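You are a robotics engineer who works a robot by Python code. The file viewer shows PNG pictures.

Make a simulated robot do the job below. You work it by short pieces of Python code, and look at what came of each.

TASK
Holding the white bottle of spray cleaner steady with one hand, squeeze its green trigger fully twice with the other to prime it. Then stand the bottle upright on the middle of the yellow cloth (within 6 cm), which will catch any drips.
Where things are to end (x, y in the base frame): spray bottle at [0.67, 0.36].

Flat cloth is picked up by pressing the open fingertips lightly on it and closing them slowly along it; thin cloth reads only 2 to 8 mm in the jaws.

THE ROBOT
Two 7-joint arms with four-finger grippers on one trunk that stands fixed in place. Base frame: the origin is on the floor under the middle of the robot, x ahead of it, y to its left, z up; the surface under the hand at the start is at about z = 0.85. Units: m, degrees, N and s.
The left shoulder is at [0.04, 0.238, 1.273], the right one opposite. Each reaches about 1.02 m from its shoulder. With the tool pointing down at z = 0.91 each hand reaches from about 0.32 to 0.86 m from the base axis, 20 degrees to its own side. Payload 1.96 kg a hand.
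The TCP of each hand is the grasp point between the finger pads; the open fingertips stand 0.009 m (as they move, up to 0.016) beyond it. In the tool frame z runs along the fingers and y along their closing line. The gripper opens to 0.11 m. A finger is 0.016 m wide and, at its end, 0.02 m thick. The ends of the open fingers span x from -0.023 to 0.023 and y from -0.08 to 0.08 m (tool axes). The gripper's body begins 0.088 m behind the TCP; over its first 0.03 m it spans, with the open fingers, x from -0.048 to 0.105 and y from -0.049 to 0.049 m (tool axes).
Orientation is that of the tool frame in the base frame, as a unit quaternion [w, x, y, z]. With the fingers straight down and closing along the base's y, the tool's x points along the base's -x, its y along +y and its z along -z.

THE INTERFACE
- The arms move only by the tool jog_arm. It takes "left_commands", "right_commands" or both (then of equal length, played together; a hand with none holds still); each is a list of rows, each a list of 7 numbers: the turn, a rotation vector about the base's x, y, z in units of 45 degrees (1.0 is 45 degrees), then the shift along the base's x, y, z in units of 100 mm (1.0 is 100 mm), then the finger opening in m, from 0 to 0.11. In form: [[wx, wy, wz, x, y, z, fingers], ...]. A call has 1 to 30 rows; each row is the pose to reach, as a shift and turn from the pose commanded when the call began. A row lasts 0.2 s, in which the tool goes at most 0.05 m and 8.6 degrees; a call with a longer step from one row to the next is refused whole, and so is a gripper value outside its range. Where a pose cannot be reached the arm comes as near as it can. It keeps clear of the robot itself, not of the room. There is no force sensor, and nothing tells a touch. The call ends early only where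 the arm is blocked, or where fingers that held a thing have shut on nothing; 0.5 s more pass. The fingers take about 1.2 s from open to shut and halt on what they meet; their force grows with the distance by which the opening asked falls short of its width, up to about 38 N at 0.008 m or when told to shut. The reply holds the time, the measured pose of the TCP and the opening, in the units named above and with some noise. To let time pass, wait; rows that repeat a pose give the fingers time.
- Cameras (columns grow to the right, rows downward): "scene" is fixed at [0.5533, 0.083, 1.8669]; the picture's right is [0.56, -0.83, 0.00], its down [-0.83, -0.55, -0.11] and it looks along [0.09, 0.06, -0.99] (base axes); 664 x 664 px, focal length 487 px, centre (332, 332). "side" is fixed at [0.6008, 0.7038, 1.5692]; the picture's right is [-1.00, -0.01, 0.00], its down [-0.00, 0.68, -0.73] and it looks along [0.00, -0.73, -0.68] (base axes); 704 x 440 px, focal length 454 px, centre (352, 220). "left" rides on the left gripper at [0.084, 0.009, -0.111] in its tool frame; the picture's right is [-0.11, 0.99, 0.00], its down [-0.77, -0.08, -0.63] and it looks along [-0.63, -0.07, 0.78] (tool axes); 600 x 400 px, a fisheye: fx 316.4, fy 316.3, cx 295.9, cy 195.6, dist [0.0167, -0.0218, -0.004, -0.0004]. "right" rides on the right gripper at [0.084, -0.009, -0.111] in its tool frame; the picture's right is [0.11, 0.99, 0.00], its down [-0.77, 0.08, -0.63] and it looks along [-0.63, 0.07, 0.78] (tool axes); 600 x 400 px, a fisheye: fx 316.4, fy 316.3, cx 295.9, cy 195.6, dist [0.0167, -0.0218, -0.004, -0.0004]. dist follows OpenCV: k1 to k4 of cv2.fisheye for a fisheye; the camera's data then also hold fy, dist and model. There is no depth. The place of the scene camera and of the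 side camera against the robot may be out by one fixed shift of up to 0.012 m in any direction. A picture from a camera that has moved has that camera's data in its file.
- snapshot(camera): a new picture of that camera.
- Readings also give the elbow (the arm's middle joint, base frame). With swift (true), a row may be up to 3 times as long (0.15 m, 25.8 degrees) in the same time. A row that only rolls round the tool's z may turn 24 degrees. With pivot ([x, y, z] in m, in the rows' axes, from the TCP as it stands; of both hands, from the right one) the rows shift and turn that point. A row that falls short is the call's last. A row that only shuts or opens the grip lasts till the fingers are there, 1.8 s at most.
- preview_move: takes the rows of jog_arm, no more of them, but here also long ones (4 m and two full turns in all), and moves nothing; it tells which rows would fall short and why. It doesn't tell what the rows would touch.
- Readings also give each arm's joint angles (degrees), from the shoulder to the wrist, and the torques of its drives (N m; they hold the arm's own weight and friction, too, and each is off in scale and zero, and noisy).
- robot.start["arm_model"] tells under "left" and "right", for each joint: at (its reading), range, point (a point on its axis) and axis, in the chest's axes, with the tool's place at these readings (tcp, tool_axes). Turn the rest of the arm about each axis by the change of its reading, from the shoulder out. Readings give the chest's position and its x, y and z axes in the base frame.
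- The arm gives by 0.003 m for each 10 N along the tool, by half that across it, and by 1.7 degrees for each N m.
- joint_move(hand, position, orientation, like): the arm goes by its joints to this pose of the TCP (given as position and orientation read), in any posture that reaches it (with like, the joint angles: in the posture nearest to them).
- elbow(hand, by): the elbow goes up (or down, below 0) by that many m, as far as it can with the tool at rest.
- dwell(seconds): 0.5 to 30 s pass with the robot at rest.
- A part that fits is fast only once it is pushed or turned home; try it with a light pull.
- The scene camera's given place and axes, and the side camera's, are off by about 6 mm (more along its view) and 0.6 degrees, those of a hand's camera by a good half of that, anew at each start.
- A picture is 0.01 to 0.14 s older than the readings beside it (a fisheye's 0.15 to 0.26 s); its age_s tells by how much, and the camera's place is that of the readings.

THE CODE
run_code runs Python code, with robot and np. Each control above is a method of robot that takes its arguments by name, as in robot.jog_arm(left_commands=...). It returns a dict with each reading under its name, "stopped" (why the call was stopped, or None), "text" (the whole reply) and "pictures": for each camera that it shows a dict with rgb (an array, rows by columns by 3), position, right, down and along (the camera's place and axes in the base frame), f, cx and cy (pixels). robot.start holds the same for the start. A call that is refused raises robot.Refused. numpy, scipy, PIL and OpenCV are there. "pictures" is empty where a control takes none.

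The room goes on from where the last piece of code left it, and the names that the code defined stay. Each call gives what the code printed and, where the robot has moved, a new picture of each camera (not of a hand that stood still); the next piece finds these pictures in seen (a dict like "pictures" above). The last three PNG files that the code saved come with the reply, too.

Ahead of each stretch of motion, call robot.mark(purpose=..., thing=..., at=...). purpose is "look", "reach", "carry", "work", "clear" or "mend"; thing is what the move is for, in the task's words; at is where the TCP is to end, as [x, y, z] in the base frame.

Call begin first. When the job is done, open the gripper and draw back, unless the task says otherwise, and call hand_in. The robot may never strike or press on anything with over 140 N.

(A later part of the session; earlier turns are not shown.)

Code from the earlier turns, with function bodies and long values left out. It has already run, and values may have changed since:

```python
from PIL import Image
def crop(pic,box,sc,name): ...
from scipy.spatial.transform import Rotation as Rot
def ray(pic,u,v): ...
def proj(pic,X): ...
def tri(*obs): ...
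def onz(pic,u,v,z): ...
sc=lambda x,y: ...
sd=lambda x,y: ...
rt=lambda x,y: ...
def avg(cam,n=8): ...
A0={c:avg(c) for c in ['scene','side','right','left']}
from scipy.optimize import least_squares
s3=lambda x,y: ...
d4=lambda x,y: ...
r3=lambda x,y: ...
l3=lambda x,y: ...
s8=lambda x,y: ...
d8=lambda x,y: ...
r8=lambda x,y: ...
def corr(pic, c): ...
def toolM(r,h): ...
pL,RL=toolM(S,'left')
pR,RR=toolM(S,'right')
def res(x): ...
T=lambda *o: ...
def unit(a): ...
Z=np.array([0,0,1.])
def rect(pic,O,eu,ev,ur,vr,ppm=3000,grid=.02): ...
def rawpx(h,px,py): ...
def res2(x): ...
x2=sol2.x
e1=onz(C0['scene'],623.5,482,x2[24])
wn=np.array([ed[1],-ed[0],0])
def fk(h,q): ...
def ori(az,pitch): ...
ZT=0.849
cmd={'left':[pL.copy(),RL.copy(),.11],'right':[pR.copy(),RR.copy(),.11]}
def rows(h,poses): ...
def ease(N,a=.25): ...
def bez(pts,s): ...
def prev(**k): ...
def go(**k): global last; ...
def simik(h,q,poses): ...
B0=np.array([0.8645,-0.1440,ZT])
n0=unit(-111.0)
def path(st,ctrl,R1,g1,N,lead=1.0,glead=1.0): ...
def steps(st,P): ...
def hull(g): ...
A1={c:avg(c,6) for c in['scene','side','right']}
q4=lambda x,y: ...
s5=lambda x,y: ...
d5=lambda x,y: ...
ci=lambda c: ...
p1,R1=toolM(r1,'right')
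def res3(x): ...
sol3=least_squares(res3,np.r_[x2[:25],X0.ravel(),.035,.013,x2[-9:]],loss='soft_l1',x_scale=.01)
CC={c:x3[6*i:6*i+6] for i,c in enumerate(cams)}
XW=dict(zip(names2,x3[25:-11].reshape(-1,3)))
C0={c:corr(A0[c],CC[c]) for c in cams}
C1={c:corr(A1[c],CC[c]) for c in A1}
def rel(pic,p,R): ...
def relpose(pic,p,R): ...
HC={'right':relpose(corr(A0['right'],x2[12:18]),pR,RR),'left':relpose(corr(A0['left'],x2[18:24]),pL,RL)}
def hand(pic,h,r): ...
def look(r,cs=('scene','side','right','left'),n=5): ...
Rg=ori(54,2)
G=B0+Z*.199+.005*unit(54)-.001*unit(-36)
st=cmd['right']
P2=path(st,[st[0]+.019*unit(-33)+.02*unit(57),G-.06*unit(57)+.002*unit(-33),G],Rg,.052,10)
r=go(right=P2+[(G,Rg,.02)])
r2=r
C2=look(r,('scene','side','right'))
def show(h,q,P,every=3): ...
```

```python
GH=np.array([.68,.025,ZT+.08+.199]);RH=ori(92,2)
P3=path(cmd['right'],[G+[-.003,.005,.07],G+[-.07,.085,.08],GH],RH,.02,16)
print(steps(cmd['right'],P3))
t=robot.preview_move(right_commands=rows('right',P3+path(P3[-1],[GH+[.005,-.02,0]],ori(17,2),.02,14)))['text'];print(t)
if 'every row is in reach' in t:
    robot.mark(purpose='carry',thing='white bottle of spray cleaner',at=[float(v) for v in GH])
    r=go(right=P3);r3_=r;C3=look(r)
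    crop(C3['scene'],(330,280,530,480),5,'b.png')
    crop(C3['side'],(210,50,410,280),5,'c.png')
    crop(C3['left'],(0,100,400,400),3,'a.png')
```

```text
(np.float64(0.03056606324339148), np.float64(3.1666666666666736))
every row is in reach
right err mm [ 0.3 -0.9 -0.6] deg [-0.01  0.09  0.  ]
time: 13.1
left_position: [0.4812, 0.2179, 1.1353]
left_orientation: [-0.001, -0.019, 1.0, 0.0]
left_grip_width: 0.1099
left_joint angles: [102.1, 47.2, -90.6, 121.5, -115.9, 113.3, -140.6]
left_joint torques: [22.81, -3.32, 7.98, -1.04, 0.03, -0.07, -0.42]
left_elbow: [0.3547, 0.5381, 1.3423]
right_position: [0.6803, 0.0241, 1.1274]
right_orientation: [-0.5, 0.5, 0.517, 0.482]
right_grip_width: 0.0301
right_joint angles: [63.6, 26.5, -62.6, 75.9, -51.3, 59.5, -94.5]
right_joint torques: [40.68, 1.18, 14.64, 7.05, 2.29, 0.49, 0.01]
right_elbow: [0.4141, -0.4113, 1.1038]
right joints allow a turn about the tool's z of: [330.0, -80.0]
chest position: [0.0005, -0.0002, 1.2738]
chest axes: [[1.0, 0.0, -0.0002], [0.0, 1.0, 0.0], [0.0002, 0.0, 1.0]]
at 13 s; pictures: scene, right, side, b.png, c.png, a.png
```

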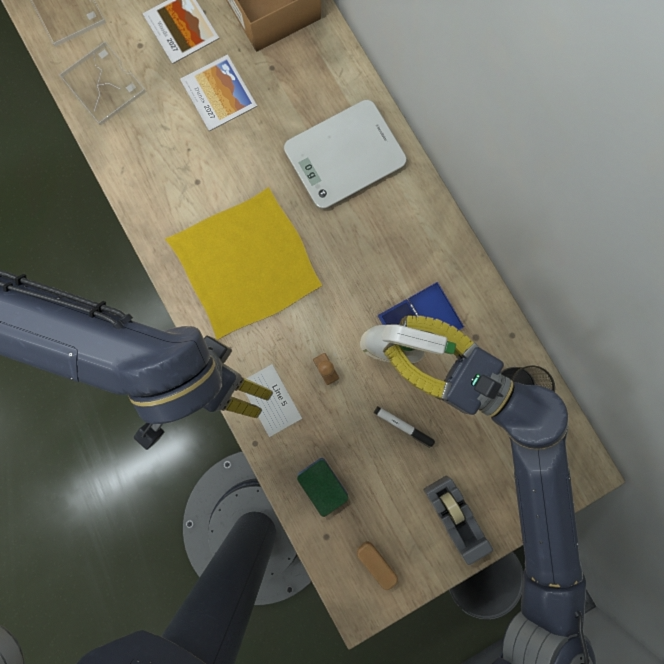

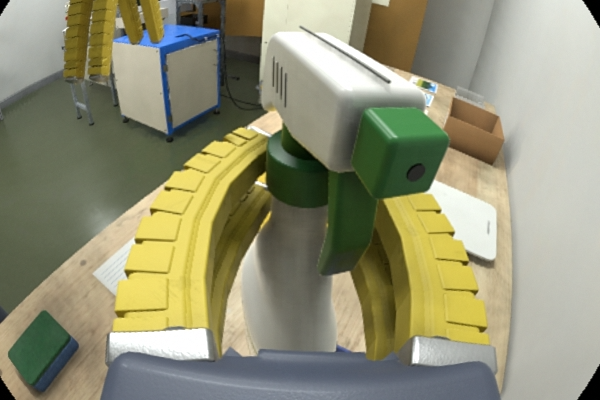

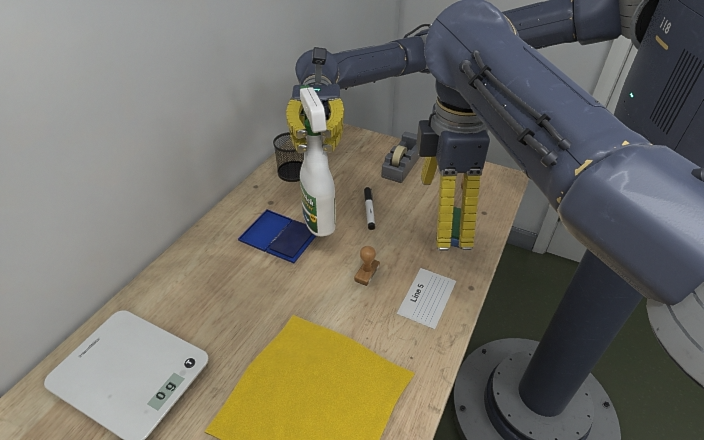

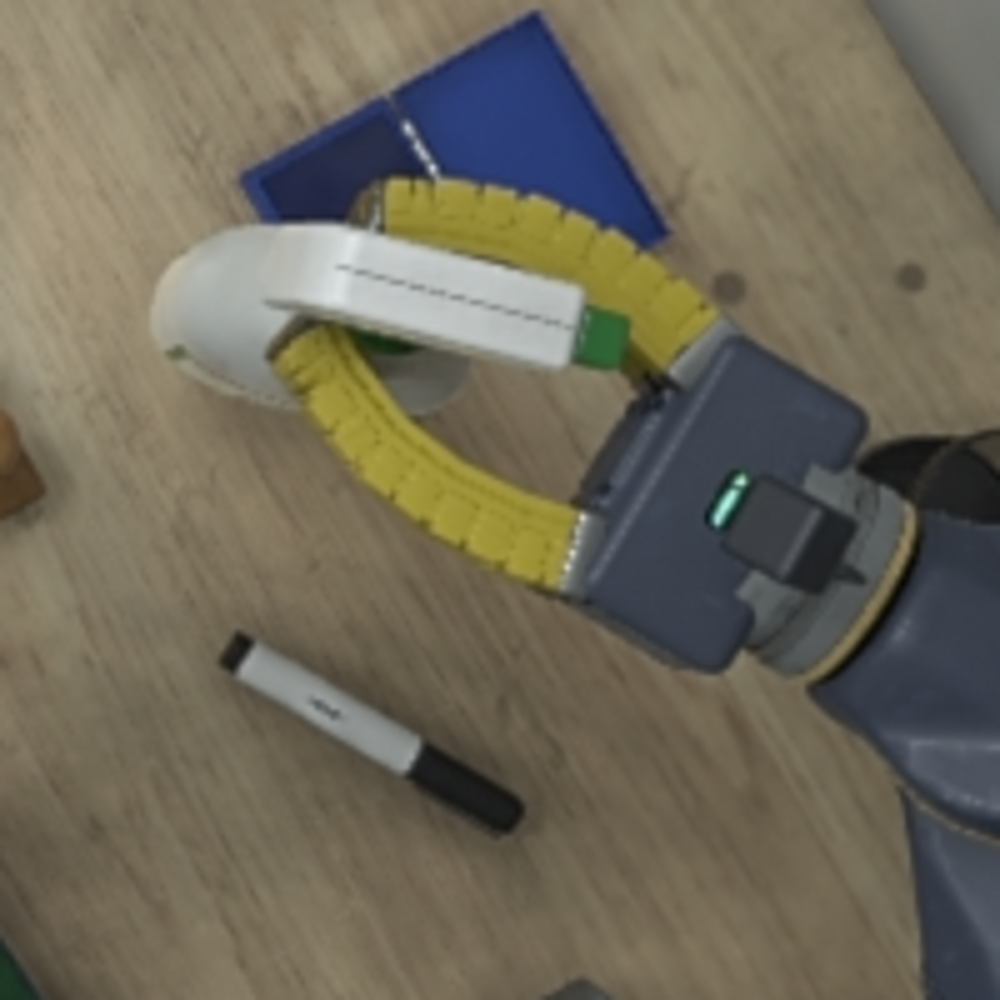

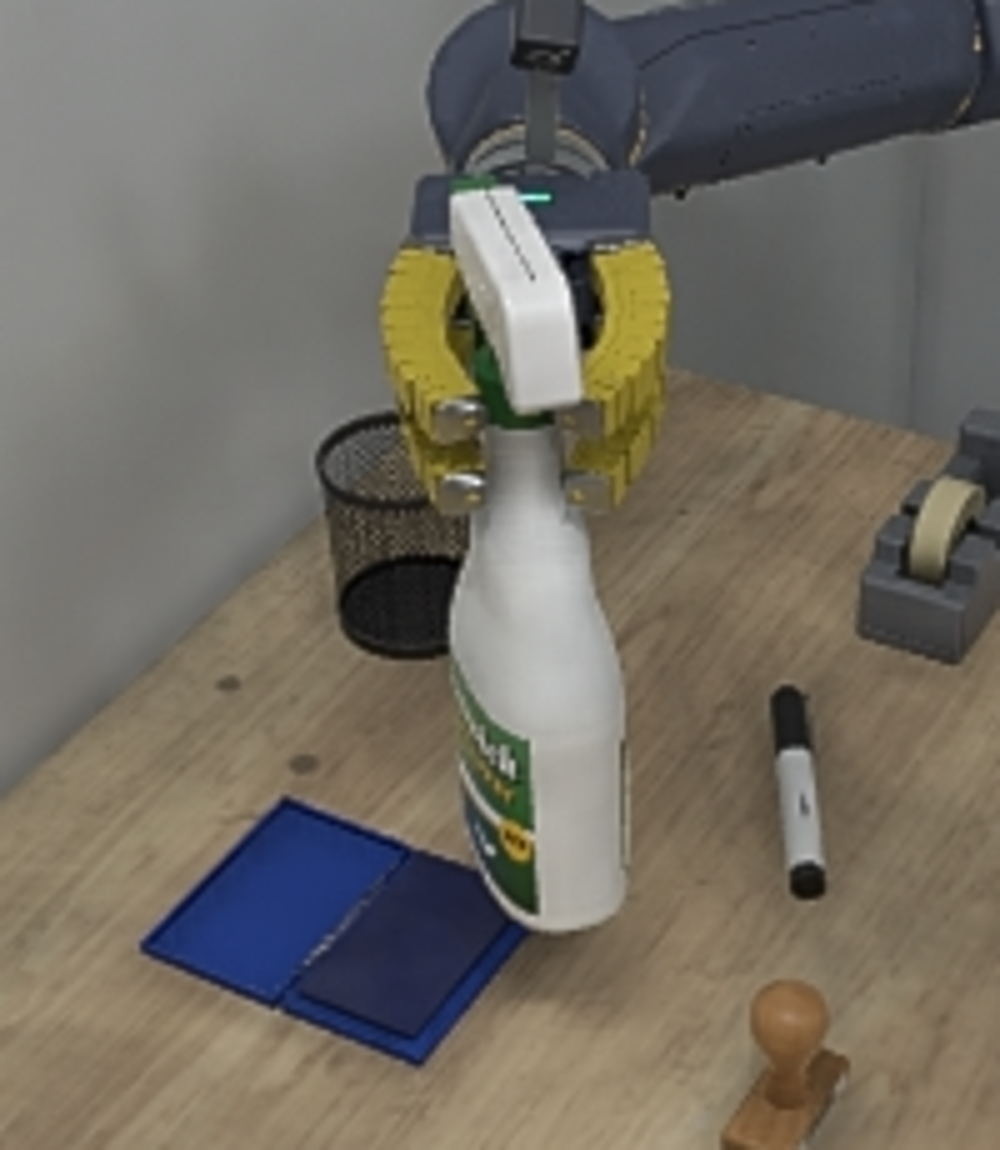

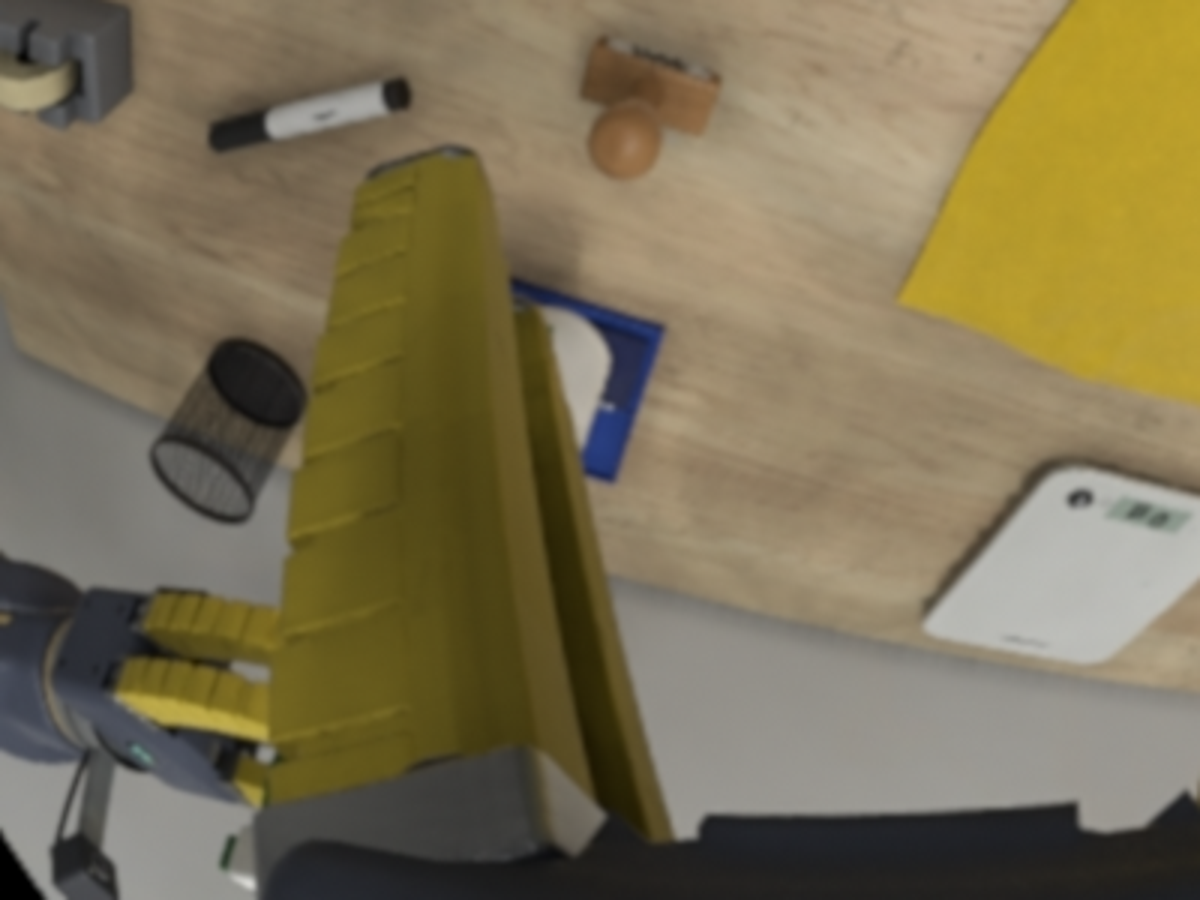

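```python
a=Image.fromarray(C2['right']['rgb'].astype(np.uint8)).crop((240,10,460,290)).resize((880,1120),Image.BICUBIC)
b=Image.fromarray(C3['right']['rgb'].astype(np.uint8)).crop((240,10,460,290)).resize((880,1120),Image.BICUBIC)
Image.fromarray(np.hstack([a,b])).save('a.png')
sA=lambda x,y:(C3['scene'],330+x/5-.5,280+y/5-.5);dA=lambda x,y:(C3['side'],210+x/5-.5,50+y/5-.5)
lb=tri(sA(334,265),dA(534,282))[0];lf=tri(sA(578,328),dA(485,190))[0];print(lb,lf,np.degrees(np.arctan2(*(lf-lb)[1::-1])))
print(tri(sA(334,265),dA(534,282),(C3['right'],300,27)),tri(sA(578,328),dA(485,190),(C3['right'],389,82)))
p3,R3=toolM(r3_,'right')
# bottle frame: x nozzle, y=w, z up, origin base centre
MB={'lb':[-.0263,0,.2675],'lf':[.0405,0,.2675],'TLb':[-.044,.0205,.083],'BLb':[-.044,.0205,.008],'TLa':[-.044,-.0205,.083],'BLa':[-.044,-.0205,.008],'tip':[.0403,0,.198]}
obs=[('lb',sA(334,265)),('lb',dA(534,282)),('lf',sA(578,328)),('lf',dA(485,190)),('TLb',dA(529,740)),('BLb',dA(540,915)),('TLa',dA(622,742)),('BLa',dA(624,868)),('TLa',sA(168,350))]
def fitb(obs,p0,az0):
    def f(x):
        R=Rot.from_euler('ZYX',x[3:],degrees=True).as_matrix()
        return np.concatenate([(proj(c,x[:3]+R@MB[k])[0]-[u,v])*np.linalg.norm(x[:3]+R@MB[k]-c['position'])/c['f']*1000 for k,(c,u,v) in obs])
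    s=least_squares(f,np.r_[p0,az0,0,0],loss='soft_l1',x_scale=[.01]*3+[1]*3);print(s.x.round(4),s.fun.round(1));return s.x
xb=fitb([o for o in obs if o[0] not in('BLa',)][:6]+obs[-1:],GH-Z*.199,-72)
print('label bottom',tri(*[(C0[c],u,v) for c,u,v in (s8(147,400),d8(378,1043),r8(578,215))]))
```

```text
[0.6709 0.0405 1.1957] [ 0.693  -0.0243  1.1954] -71.16808907948064
(array([0.671 , 0.0409, 1.1965]), [0.001, 0.0007, 0.0007]) (array([ 0.6927, -0.0228,  1.198 ]), [0.0011, 0.0017, 0.0015])
[ 6.74300e-01  2.68000e-02  9.31400e-01 -7.16001e+01  2.56740e+00
 -2.68500e-01] [ 0.9 -1.2  0.4 -3.7 -1.8 -0.2  0.5 -0.6 -0.7  9.9  0.2  1.5  1.6  1.3]
label bottom (array([ 0.859 , -0.0942,  0.8649]), [0.0003, 0.0017, 0.0019])
at 13 s; pictures: a.png
```

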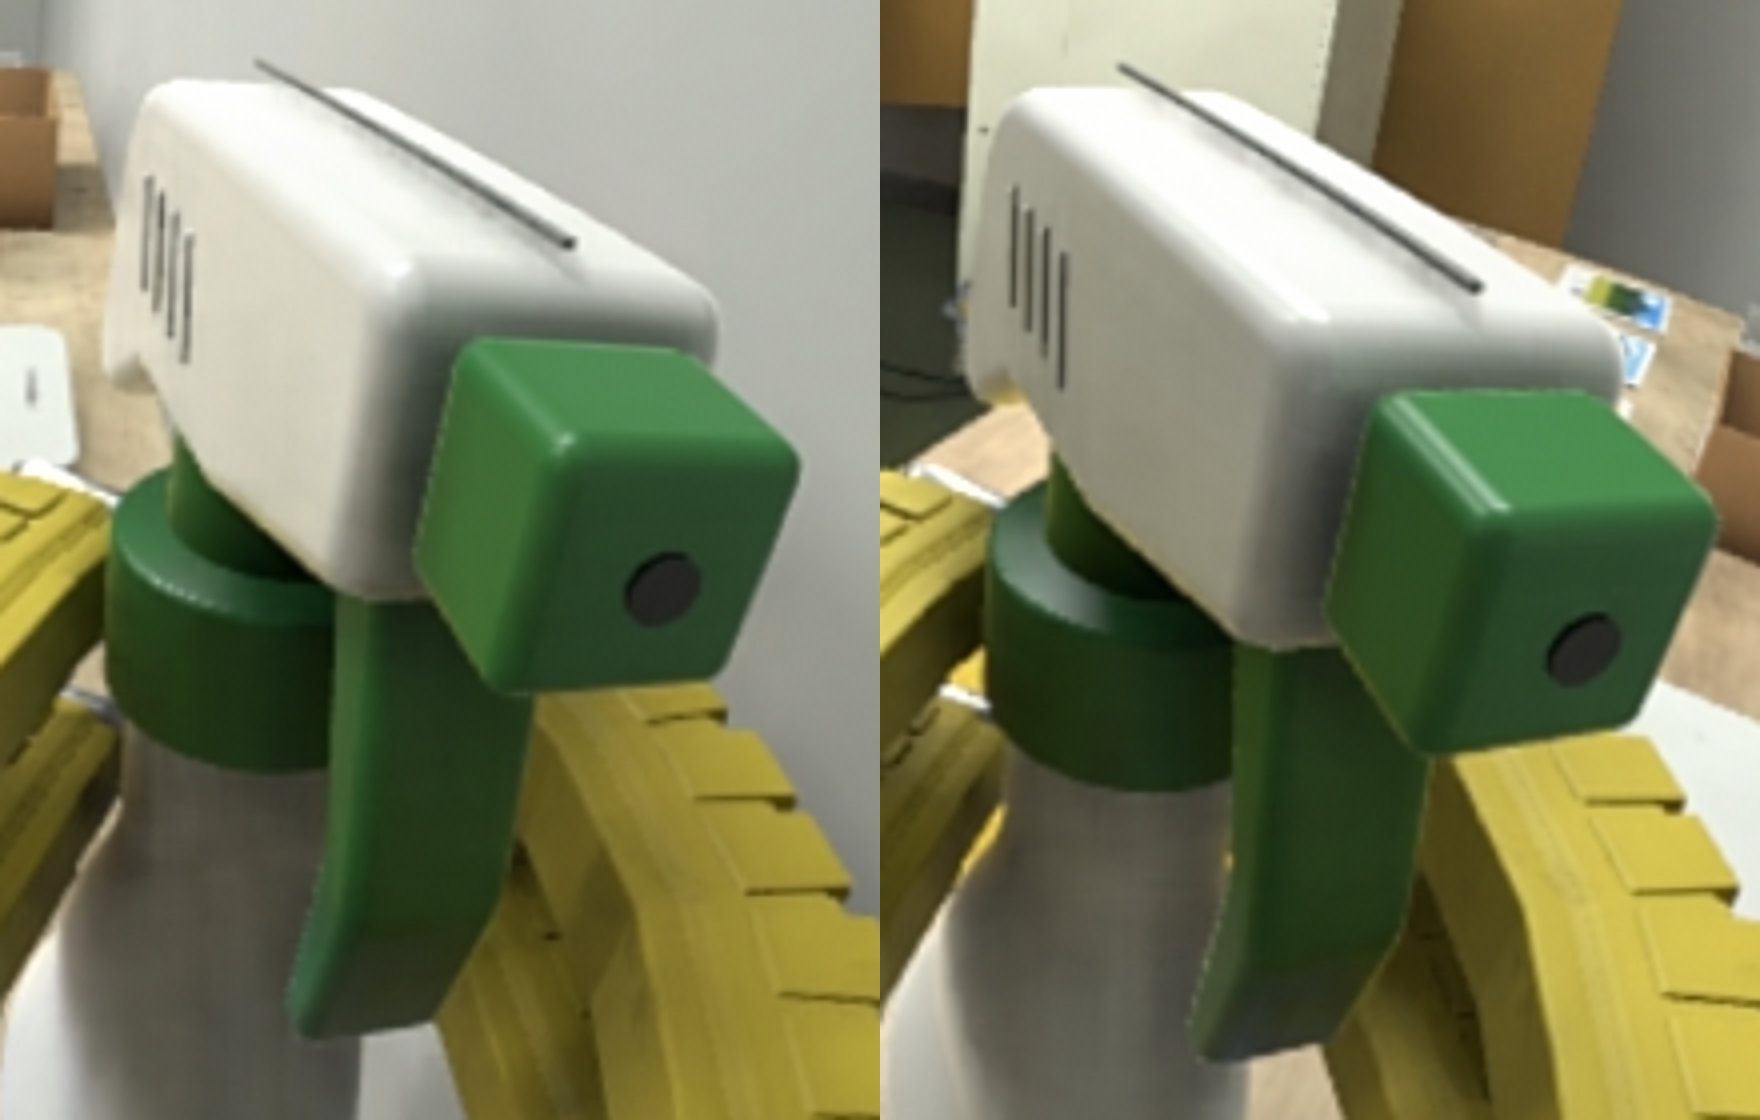

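```python
na=-71.5;Bc=np.array([.6775,.0245,.929]);GL=Bc+Z*.066+.007*unit(na);RLg=ori(na,6)
preL=GL-.115*RLg[:,2]
P4=path(cmd['left'],[[.56,.24,1.10],preL-.08*RLg[:,2],preL],RLg,.095,23,lead=.96,glead=.5)
print(steps(cmd['left'],P4))
ok=True
for p,R,g in P4:
    H=p+hull(g)@R.T;low=H[:,2].min();db=np.linalg.norm((H-Bc)[:,:2],axis=1).min();ok&=(low>.95 and db>.09)
print(ok)
t=robot.preview_move(left_commands=rows('left',P4+path(P4[-1],[GL],RLg,.095,6)))['text'];print(t)
if ok and 'every row is in reach' in t and steps(cmd['left'],P4)[1]<8.55:
    robot.mark(purpose='reach',thing='white bottle of spray cleaner',at=[float(v) for v in GL])
    r=go(left=P4);r4=r;C4=look(r)
    crop(C4['left'],(150,0,450,300),4,'a.png')
    crop(C4['scene'],(270,250,470,420),6,'b.png')
    crop(C4['side'],(260,70,420,300),5,'c.png')
```

```text
(np.float64(0.014966834216882772), np.float64(7.680752175318443))
True
every row is in reach
left err mm [-0.8 -0.  -0.6] deg [-0.08 -0.35 -0.02]
time: 18.2
left_position: [0.6426, 0.1263, 1.0064]
left_orientation: [0.39, 0.601, -0.435, 0.545]
left_grip_width: 0.0947
left_joint angles: [41.7, 44.0, -51.6, 93.3, -56.2, 40.7, -88.7]
left_joint torques: [22.91, 9.05, 8.35, 6.45, 0.77, -0.07, -0.47]
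left_elbow: [0.2804, 0.5282, 1.0346]
right_position: [0.6806, 0.0238, 1.1274]
right_orientation: [-0.5, 0.5, 0.517, 0.482]
right_grip_width: 0.0301
right_joint angles: [63.6, 26.5, -62.6, 75.9, -51.3, 59.6, -94.5]
right_joint torques: [41.11, 0.97, 14.33, 7.78, 2.25, 0.37, -0.02]
right_elbow: [0.4141, -0.4113, 1.1038]
left joints allow a turn about the tool's z of: [90.0, -350.0]
chest position: [0.0006, -0.0002, 1.2738]
chest axes: [[1.0, 0.0, -0.0002], [0.0, 1.0, 0.0], [0.0002, 0.0, 1.0]]
at 18 s; pictures: scene, left, side, a.png, b.png, c.png
```

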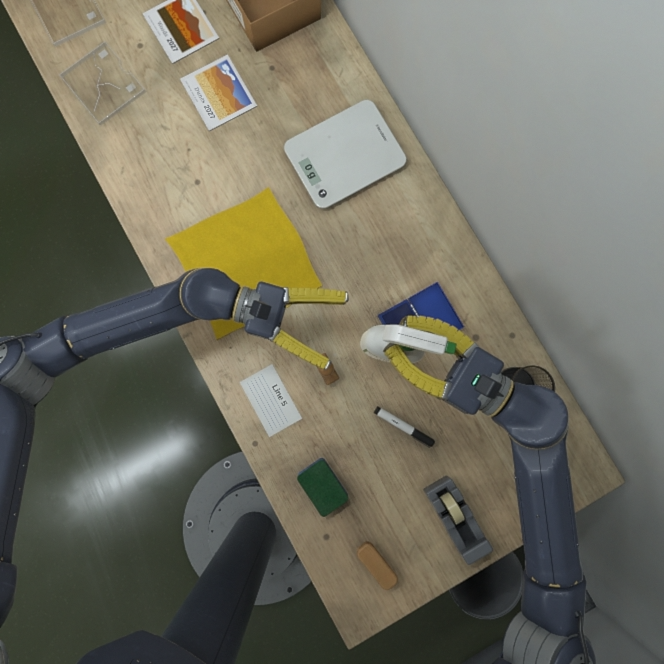

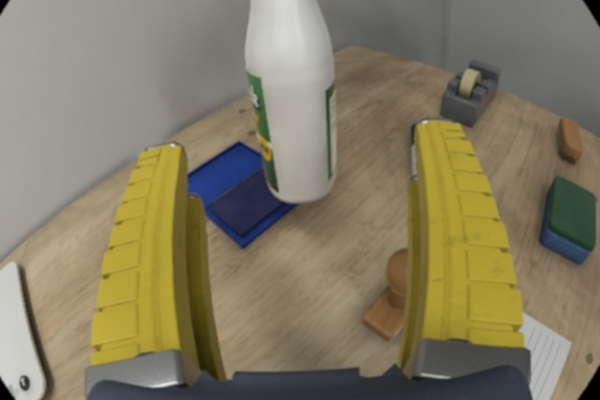

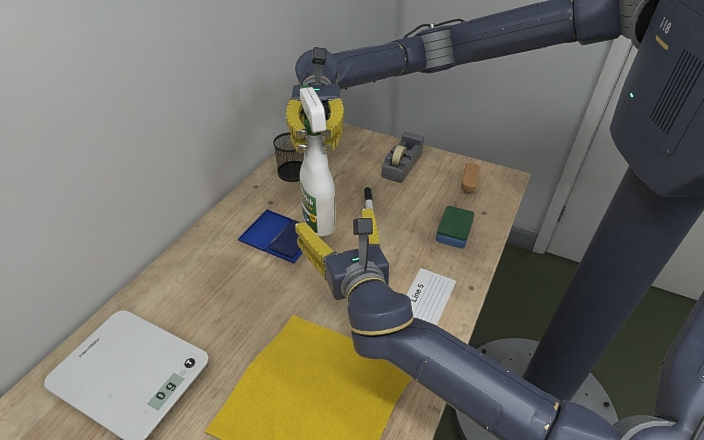

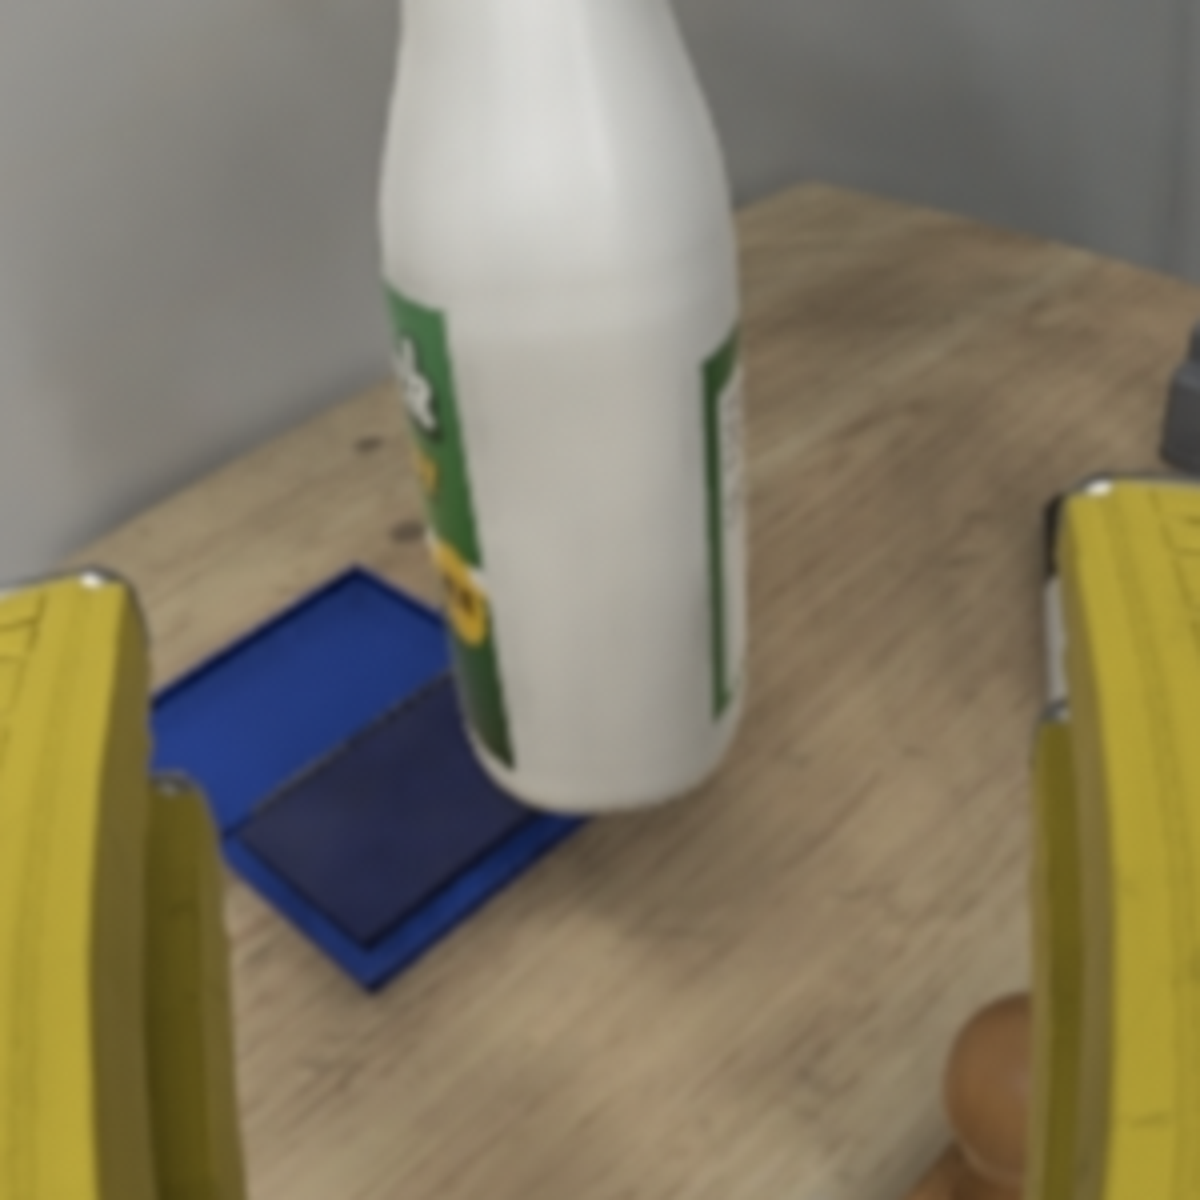

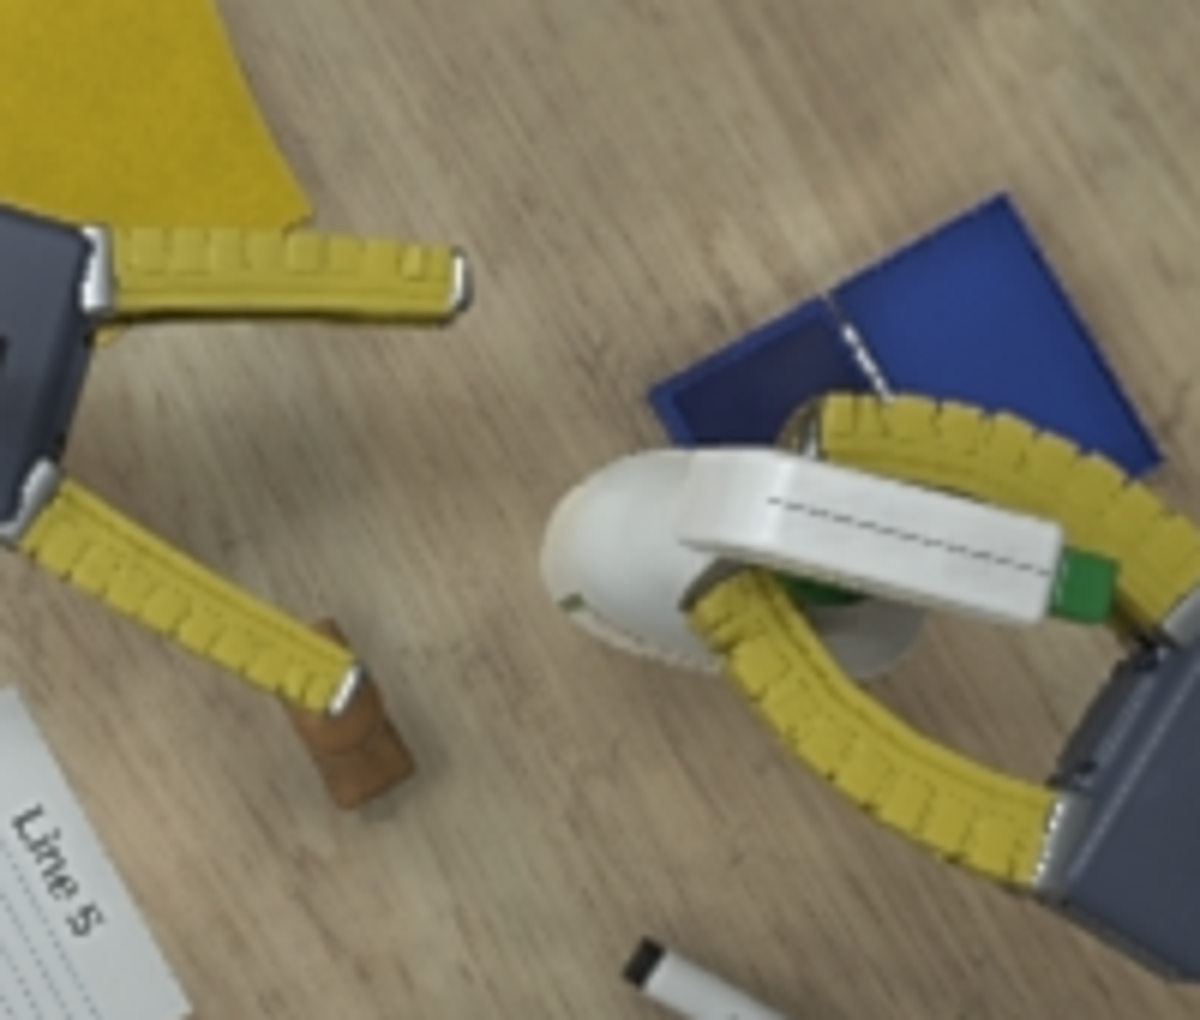

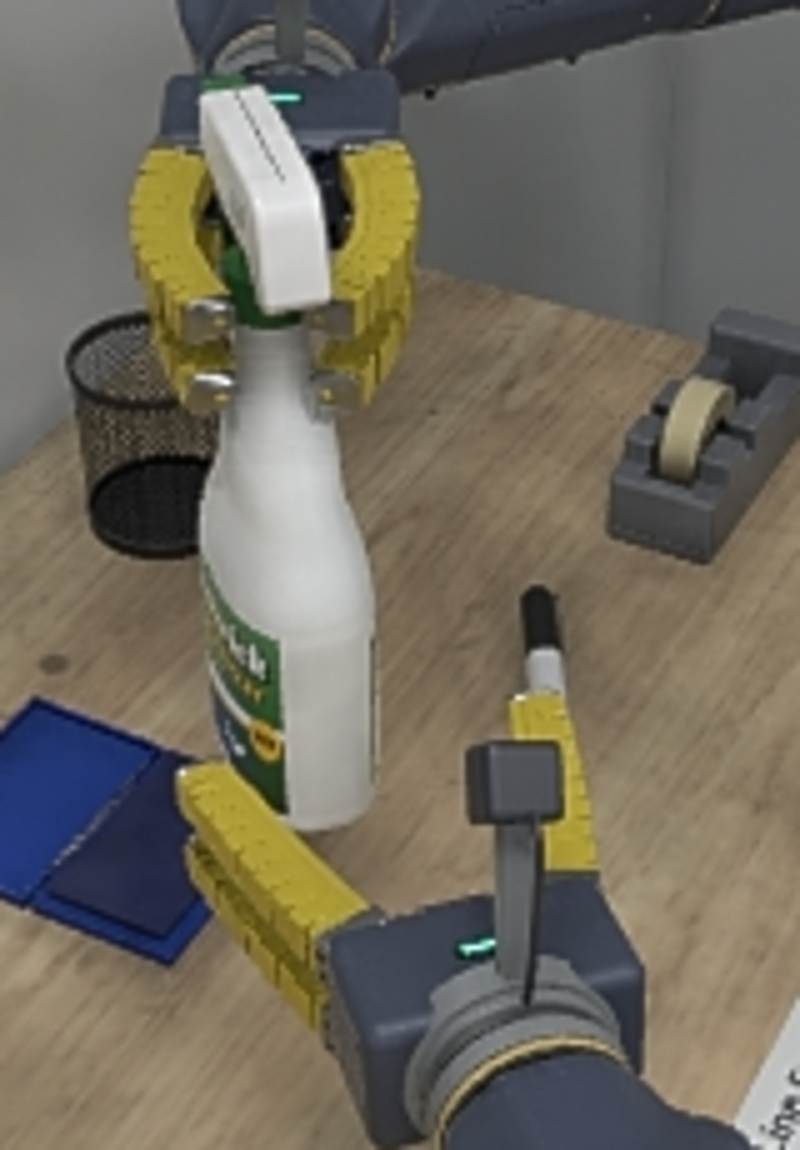

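```python
Image.fromarray(np.hstack([rect(C4['left'],Bc,RLg[:,1],Z,(-.06,.06),(-.07,.16),ppm=4500,grid=.01),rect(C4['scene'],Bc+Z*.085,RLg[:,1],unit(na),(-.08,.08),(-.15,.08),ppm=4500,grid=.01)[:1035]])).save('a.png')
lA=lambda x,y:(C4['left'],150+x/4-.5,y/4-.5);dB=lambda x,y:(C4['side'],260+x/5-.5,70+y/5-.5);sB=lambda x,y:(C4['scene'],270+x/6-.5,250+y/6-.5)
X,e=tri(lA(699,362),sB(579,595),dB(371,640));print(X,e,(X-Bc)@unit(na),(X-Bc)@RLg[:,1],X[2]-Bc[2])
print(proj(C4['left'],[XW['pad3'],XW['pad1'],XW['knot1']]),lA(356,563)[1:],lA(372,997)[1:],lA(408,531)[1:])
```

```text
[0.6478 0.0576 1.0173] [0.0015, 0.0011, 0.0004] -0.04081346128255642 0.017662428432615524 0.08830000000000005
[[240.6261424  142.17684579]
 [244.29498625 249.5246716 ]
 [253.27984731 132.6755121 ]] (238.5, 140.25) (242.5, 248.75) (251.5, 132.25)
at 18 s; pictures: a.png
```

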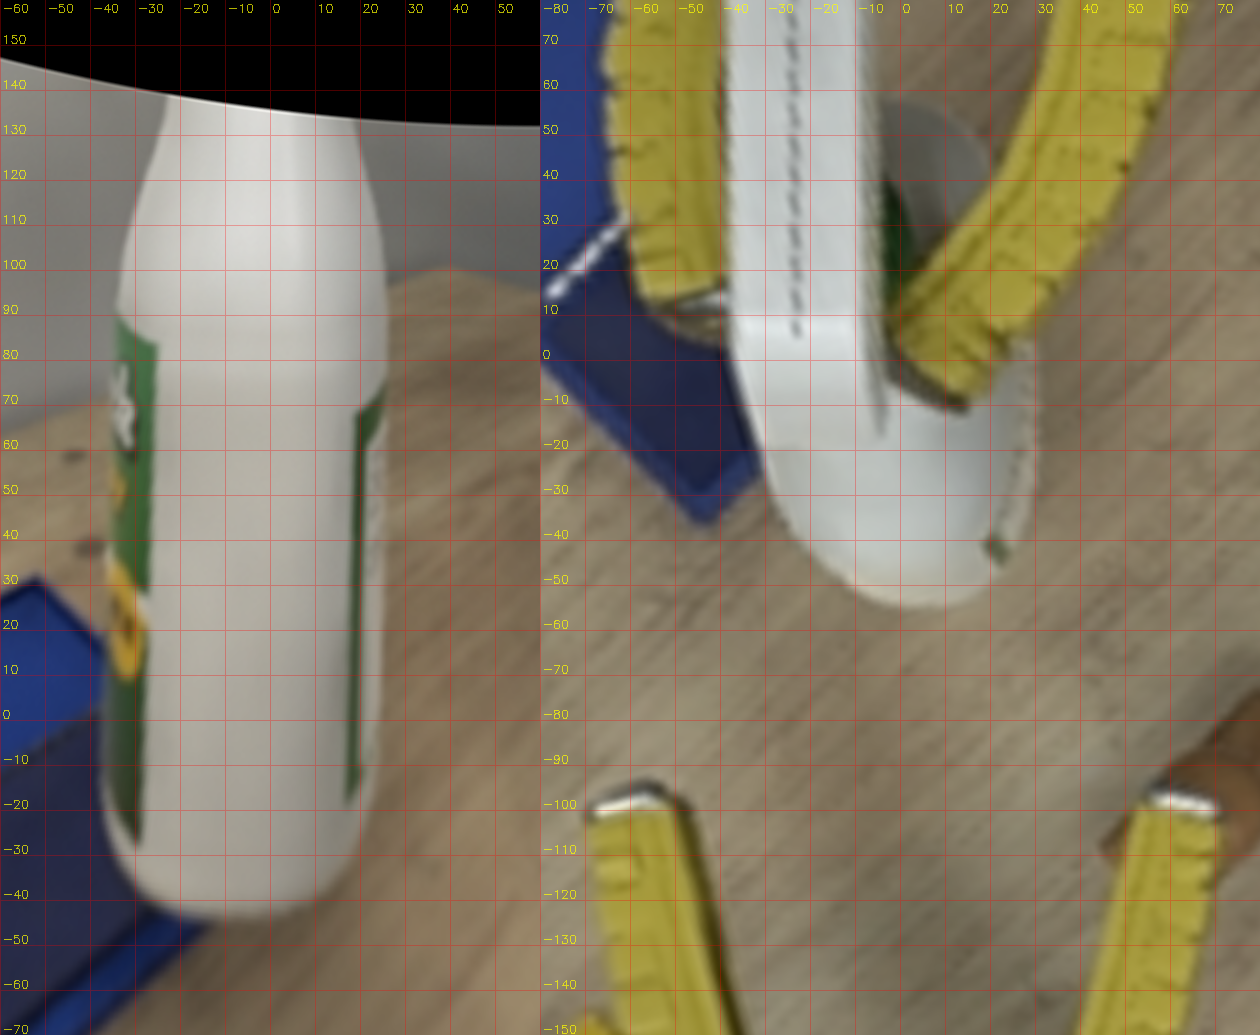

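```python
GL=Bc+Z*.068+.008*unit(na)-.0033*RLg[:,1]
RLg=ori(na,5)@Rot.from_euler('z',.6,degrees=True).as_matrix()
P5=path(cmd['left'],[GL],RLg,.09,7)
robot.mark(purpose='reach',thing='white bottle of spray cleaner',at=[float(v) for v in GL])
r=go(left=P5+[(GL,RLg,.045)]);r5=r;C5=look(r)
crop(C5['scene'],(300,270,500,430),6,'b.png')
crop(C5['side'],(260,70,420,300),5,'c.png')
```

```text
left err mm [ 0.5  0.9 -0. ] deg [-0.07  0.16  0.37]
time: 20.9
left_position: [0.6837, 0.0189, 0.997]
left_orientation: [0.391, 0.598, -0.431, 0.551]
left_grip_width: 0.0545
left_joint angles: [46.8, 31.5, -56.9, 85.7, -60.9, 34.7, -84.0]
left_joint torques: [25.61, 4.17, 7.66, 8.01, 0.73, -0.18, -0.4]
left_elbow: [0.3401, 0.4478, 1.0191]
right_position: [0.6806, 0.0237, 1.1275]
right_orientation: [-0.5, 0.5, 0.517, 0.482]
right_grip_width: 0.0301
right_joint angles: [63.7, 26.5, -62.6, 75.9, -51.3, 59.5, -94.4]
right_joint torques: [40.9, 1.16, 13.87, 8.17, 2.17, 0.34, 0.01]
right_elbow: [0.4115, -0.4112, 1.1039]
left joints allow a turn about the tool's z of: [90.0, -350.0]
chest position: [0.0006, -0.0002, 1.2738]
chest axes: [[1.0, 0.0, -0.0002], [0.0, 1.0, 0.0], [0.0002, 0.0, 1.0]]
at 21 s; pictures: scene, left, side, b.png, c.png
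```

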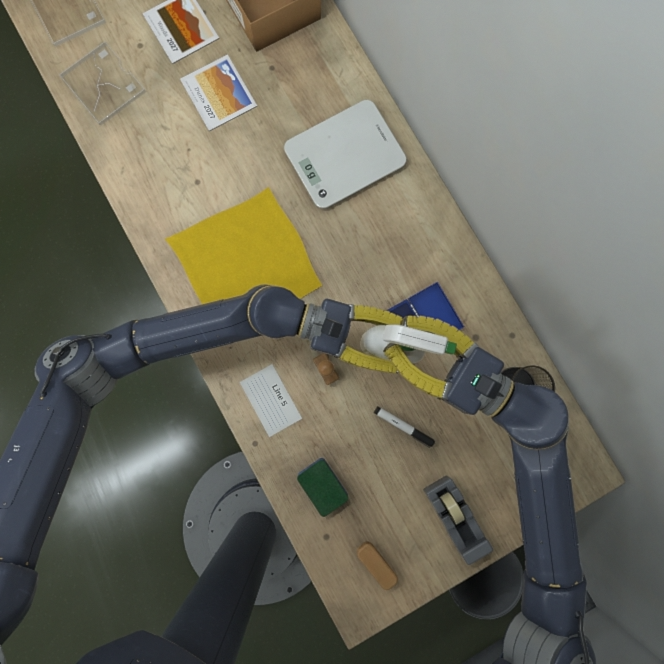

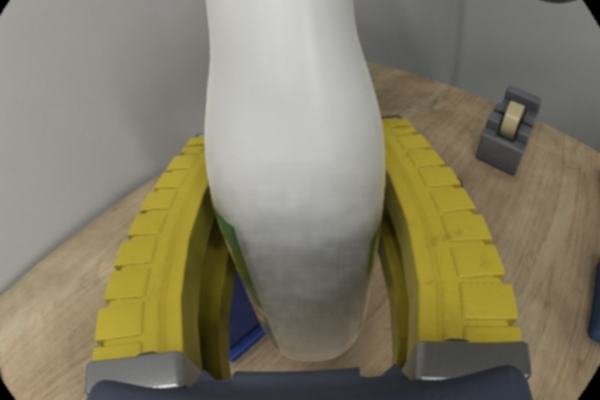

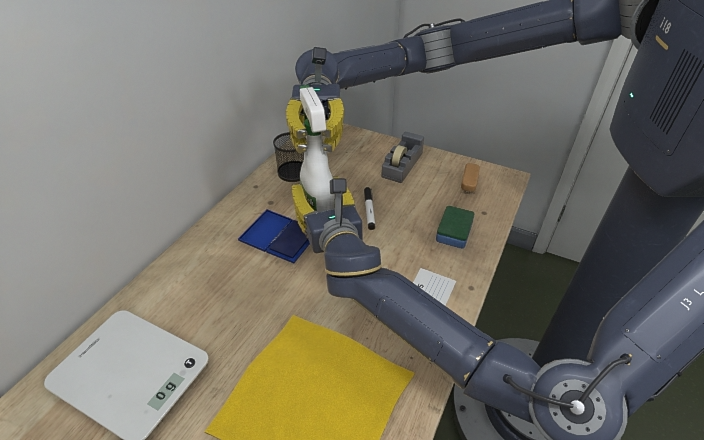

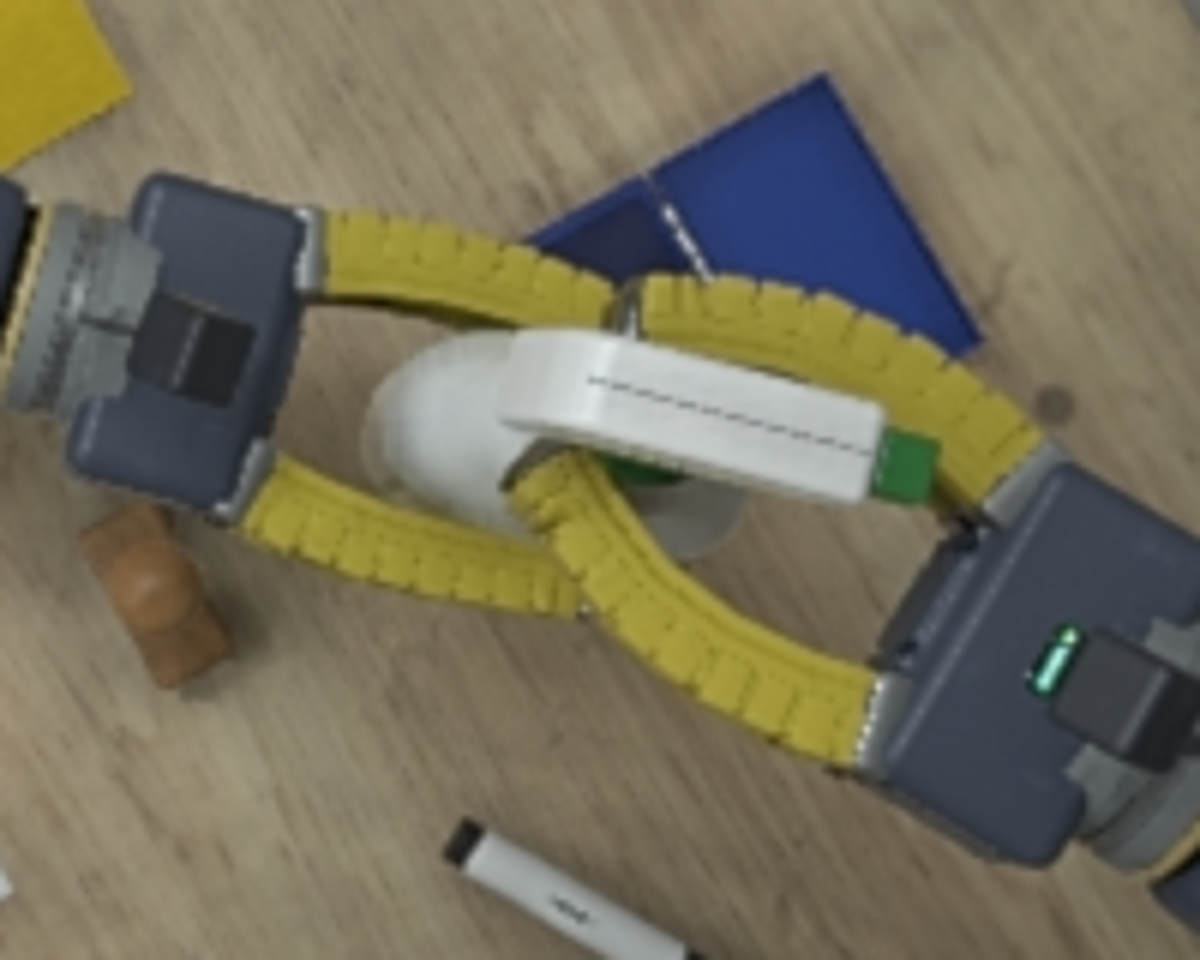

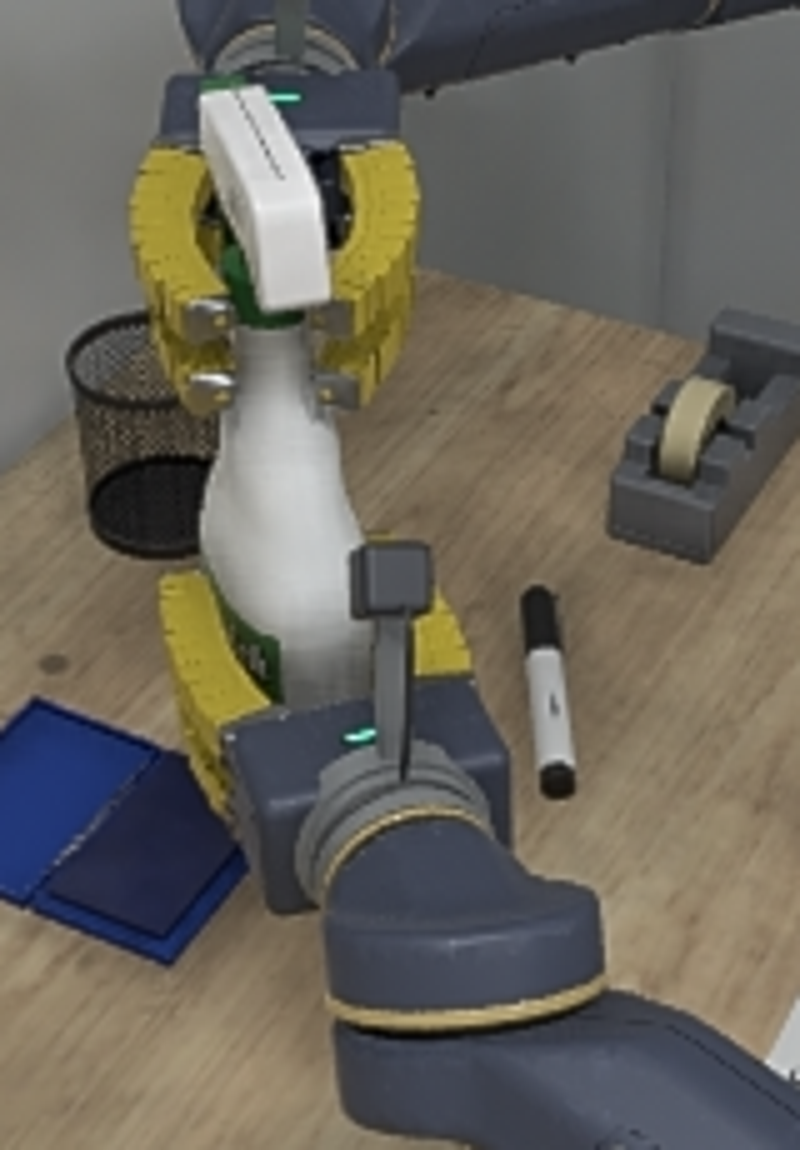

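```python
n=unit(na);neck=GH-.005*unit(92);azs=na+90
GS=neck+.014*n+.006*unit(azs)-Z*.005;RS=ori(azs,2)
st=(cmd['right'][0],cmd['right'][1],.086)
P6=[st]+path(st,[GH+.008*n-Z*.005,GS],RS,.086,14)
print(GS,steps(cmd['right'],P6))
t=robot.preview_move(right_commands=rows('right',P6))['text'];print(t)
if 'every row is in reach' in t:
    robot.mark(purpose='reach',thing='green trigger',at=[float(v) for v in GS])
    r=go(right=P6);r6=r;C6=look(r)
    crop(C6['right'],(130,0,490,280),4,'a.png')
    crop(C6['scene'],(300,290,500,450),6,'b.png')
    crop(C6['side'],(260,60,420,240),6,'c.png')
```

```text
[0.6903067  0.00863034 1.123     ] (np.float64(0.002087498280114784), np.float64(6.95270270270271))
every row is in reach
right err mm [0.2 1.  0.2] deg [-0.21  0.26  0.21]
time: 25.2
left_position: [0.6832, 0.0179, 0.9961]
left_orientation: [0.39, 0.595, -0.434, 0.553]
left_grip_width: 0.0545
left_joint angles: [46.5, 31.3, -56.5, 85.4, -60.8, 35.2, -85.1]
left_joint torques: [30.2, 2.66, 11.12, 10.06, 1.56, -0.32, -0.39]
left_elbow: [0.3367, 0.4435, 1.0163]
right_position: [0.6905, 0.0096, 1.1232]
right_orientation: [-0.112, 0.712, 0.118, 0.684]
right_grip_width: 0.0863
right_joint angles: [79.6, 25.9, -99.6, 114.3, 9.5, -84.8, -57.0]
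right_joint torques: [30.94, 0.82, 11.68, 4.11, -1.22, -0.48, 0.01]
right_elbow: [0.4428, -0.4034, 1.1926]
right joints allow a turn about the tool's z of: [220.0, -170.0]
chest position: [0.0006, -0.0002, 1.2738]
chest axes: [[1.0, 0.0, -0.0003], [0.0, 1.0, 0.0], [0.0003, 0.0, 1.0]]
at 25 s; pictures: scene, right, left, side, a.png, b.png, c.png
```

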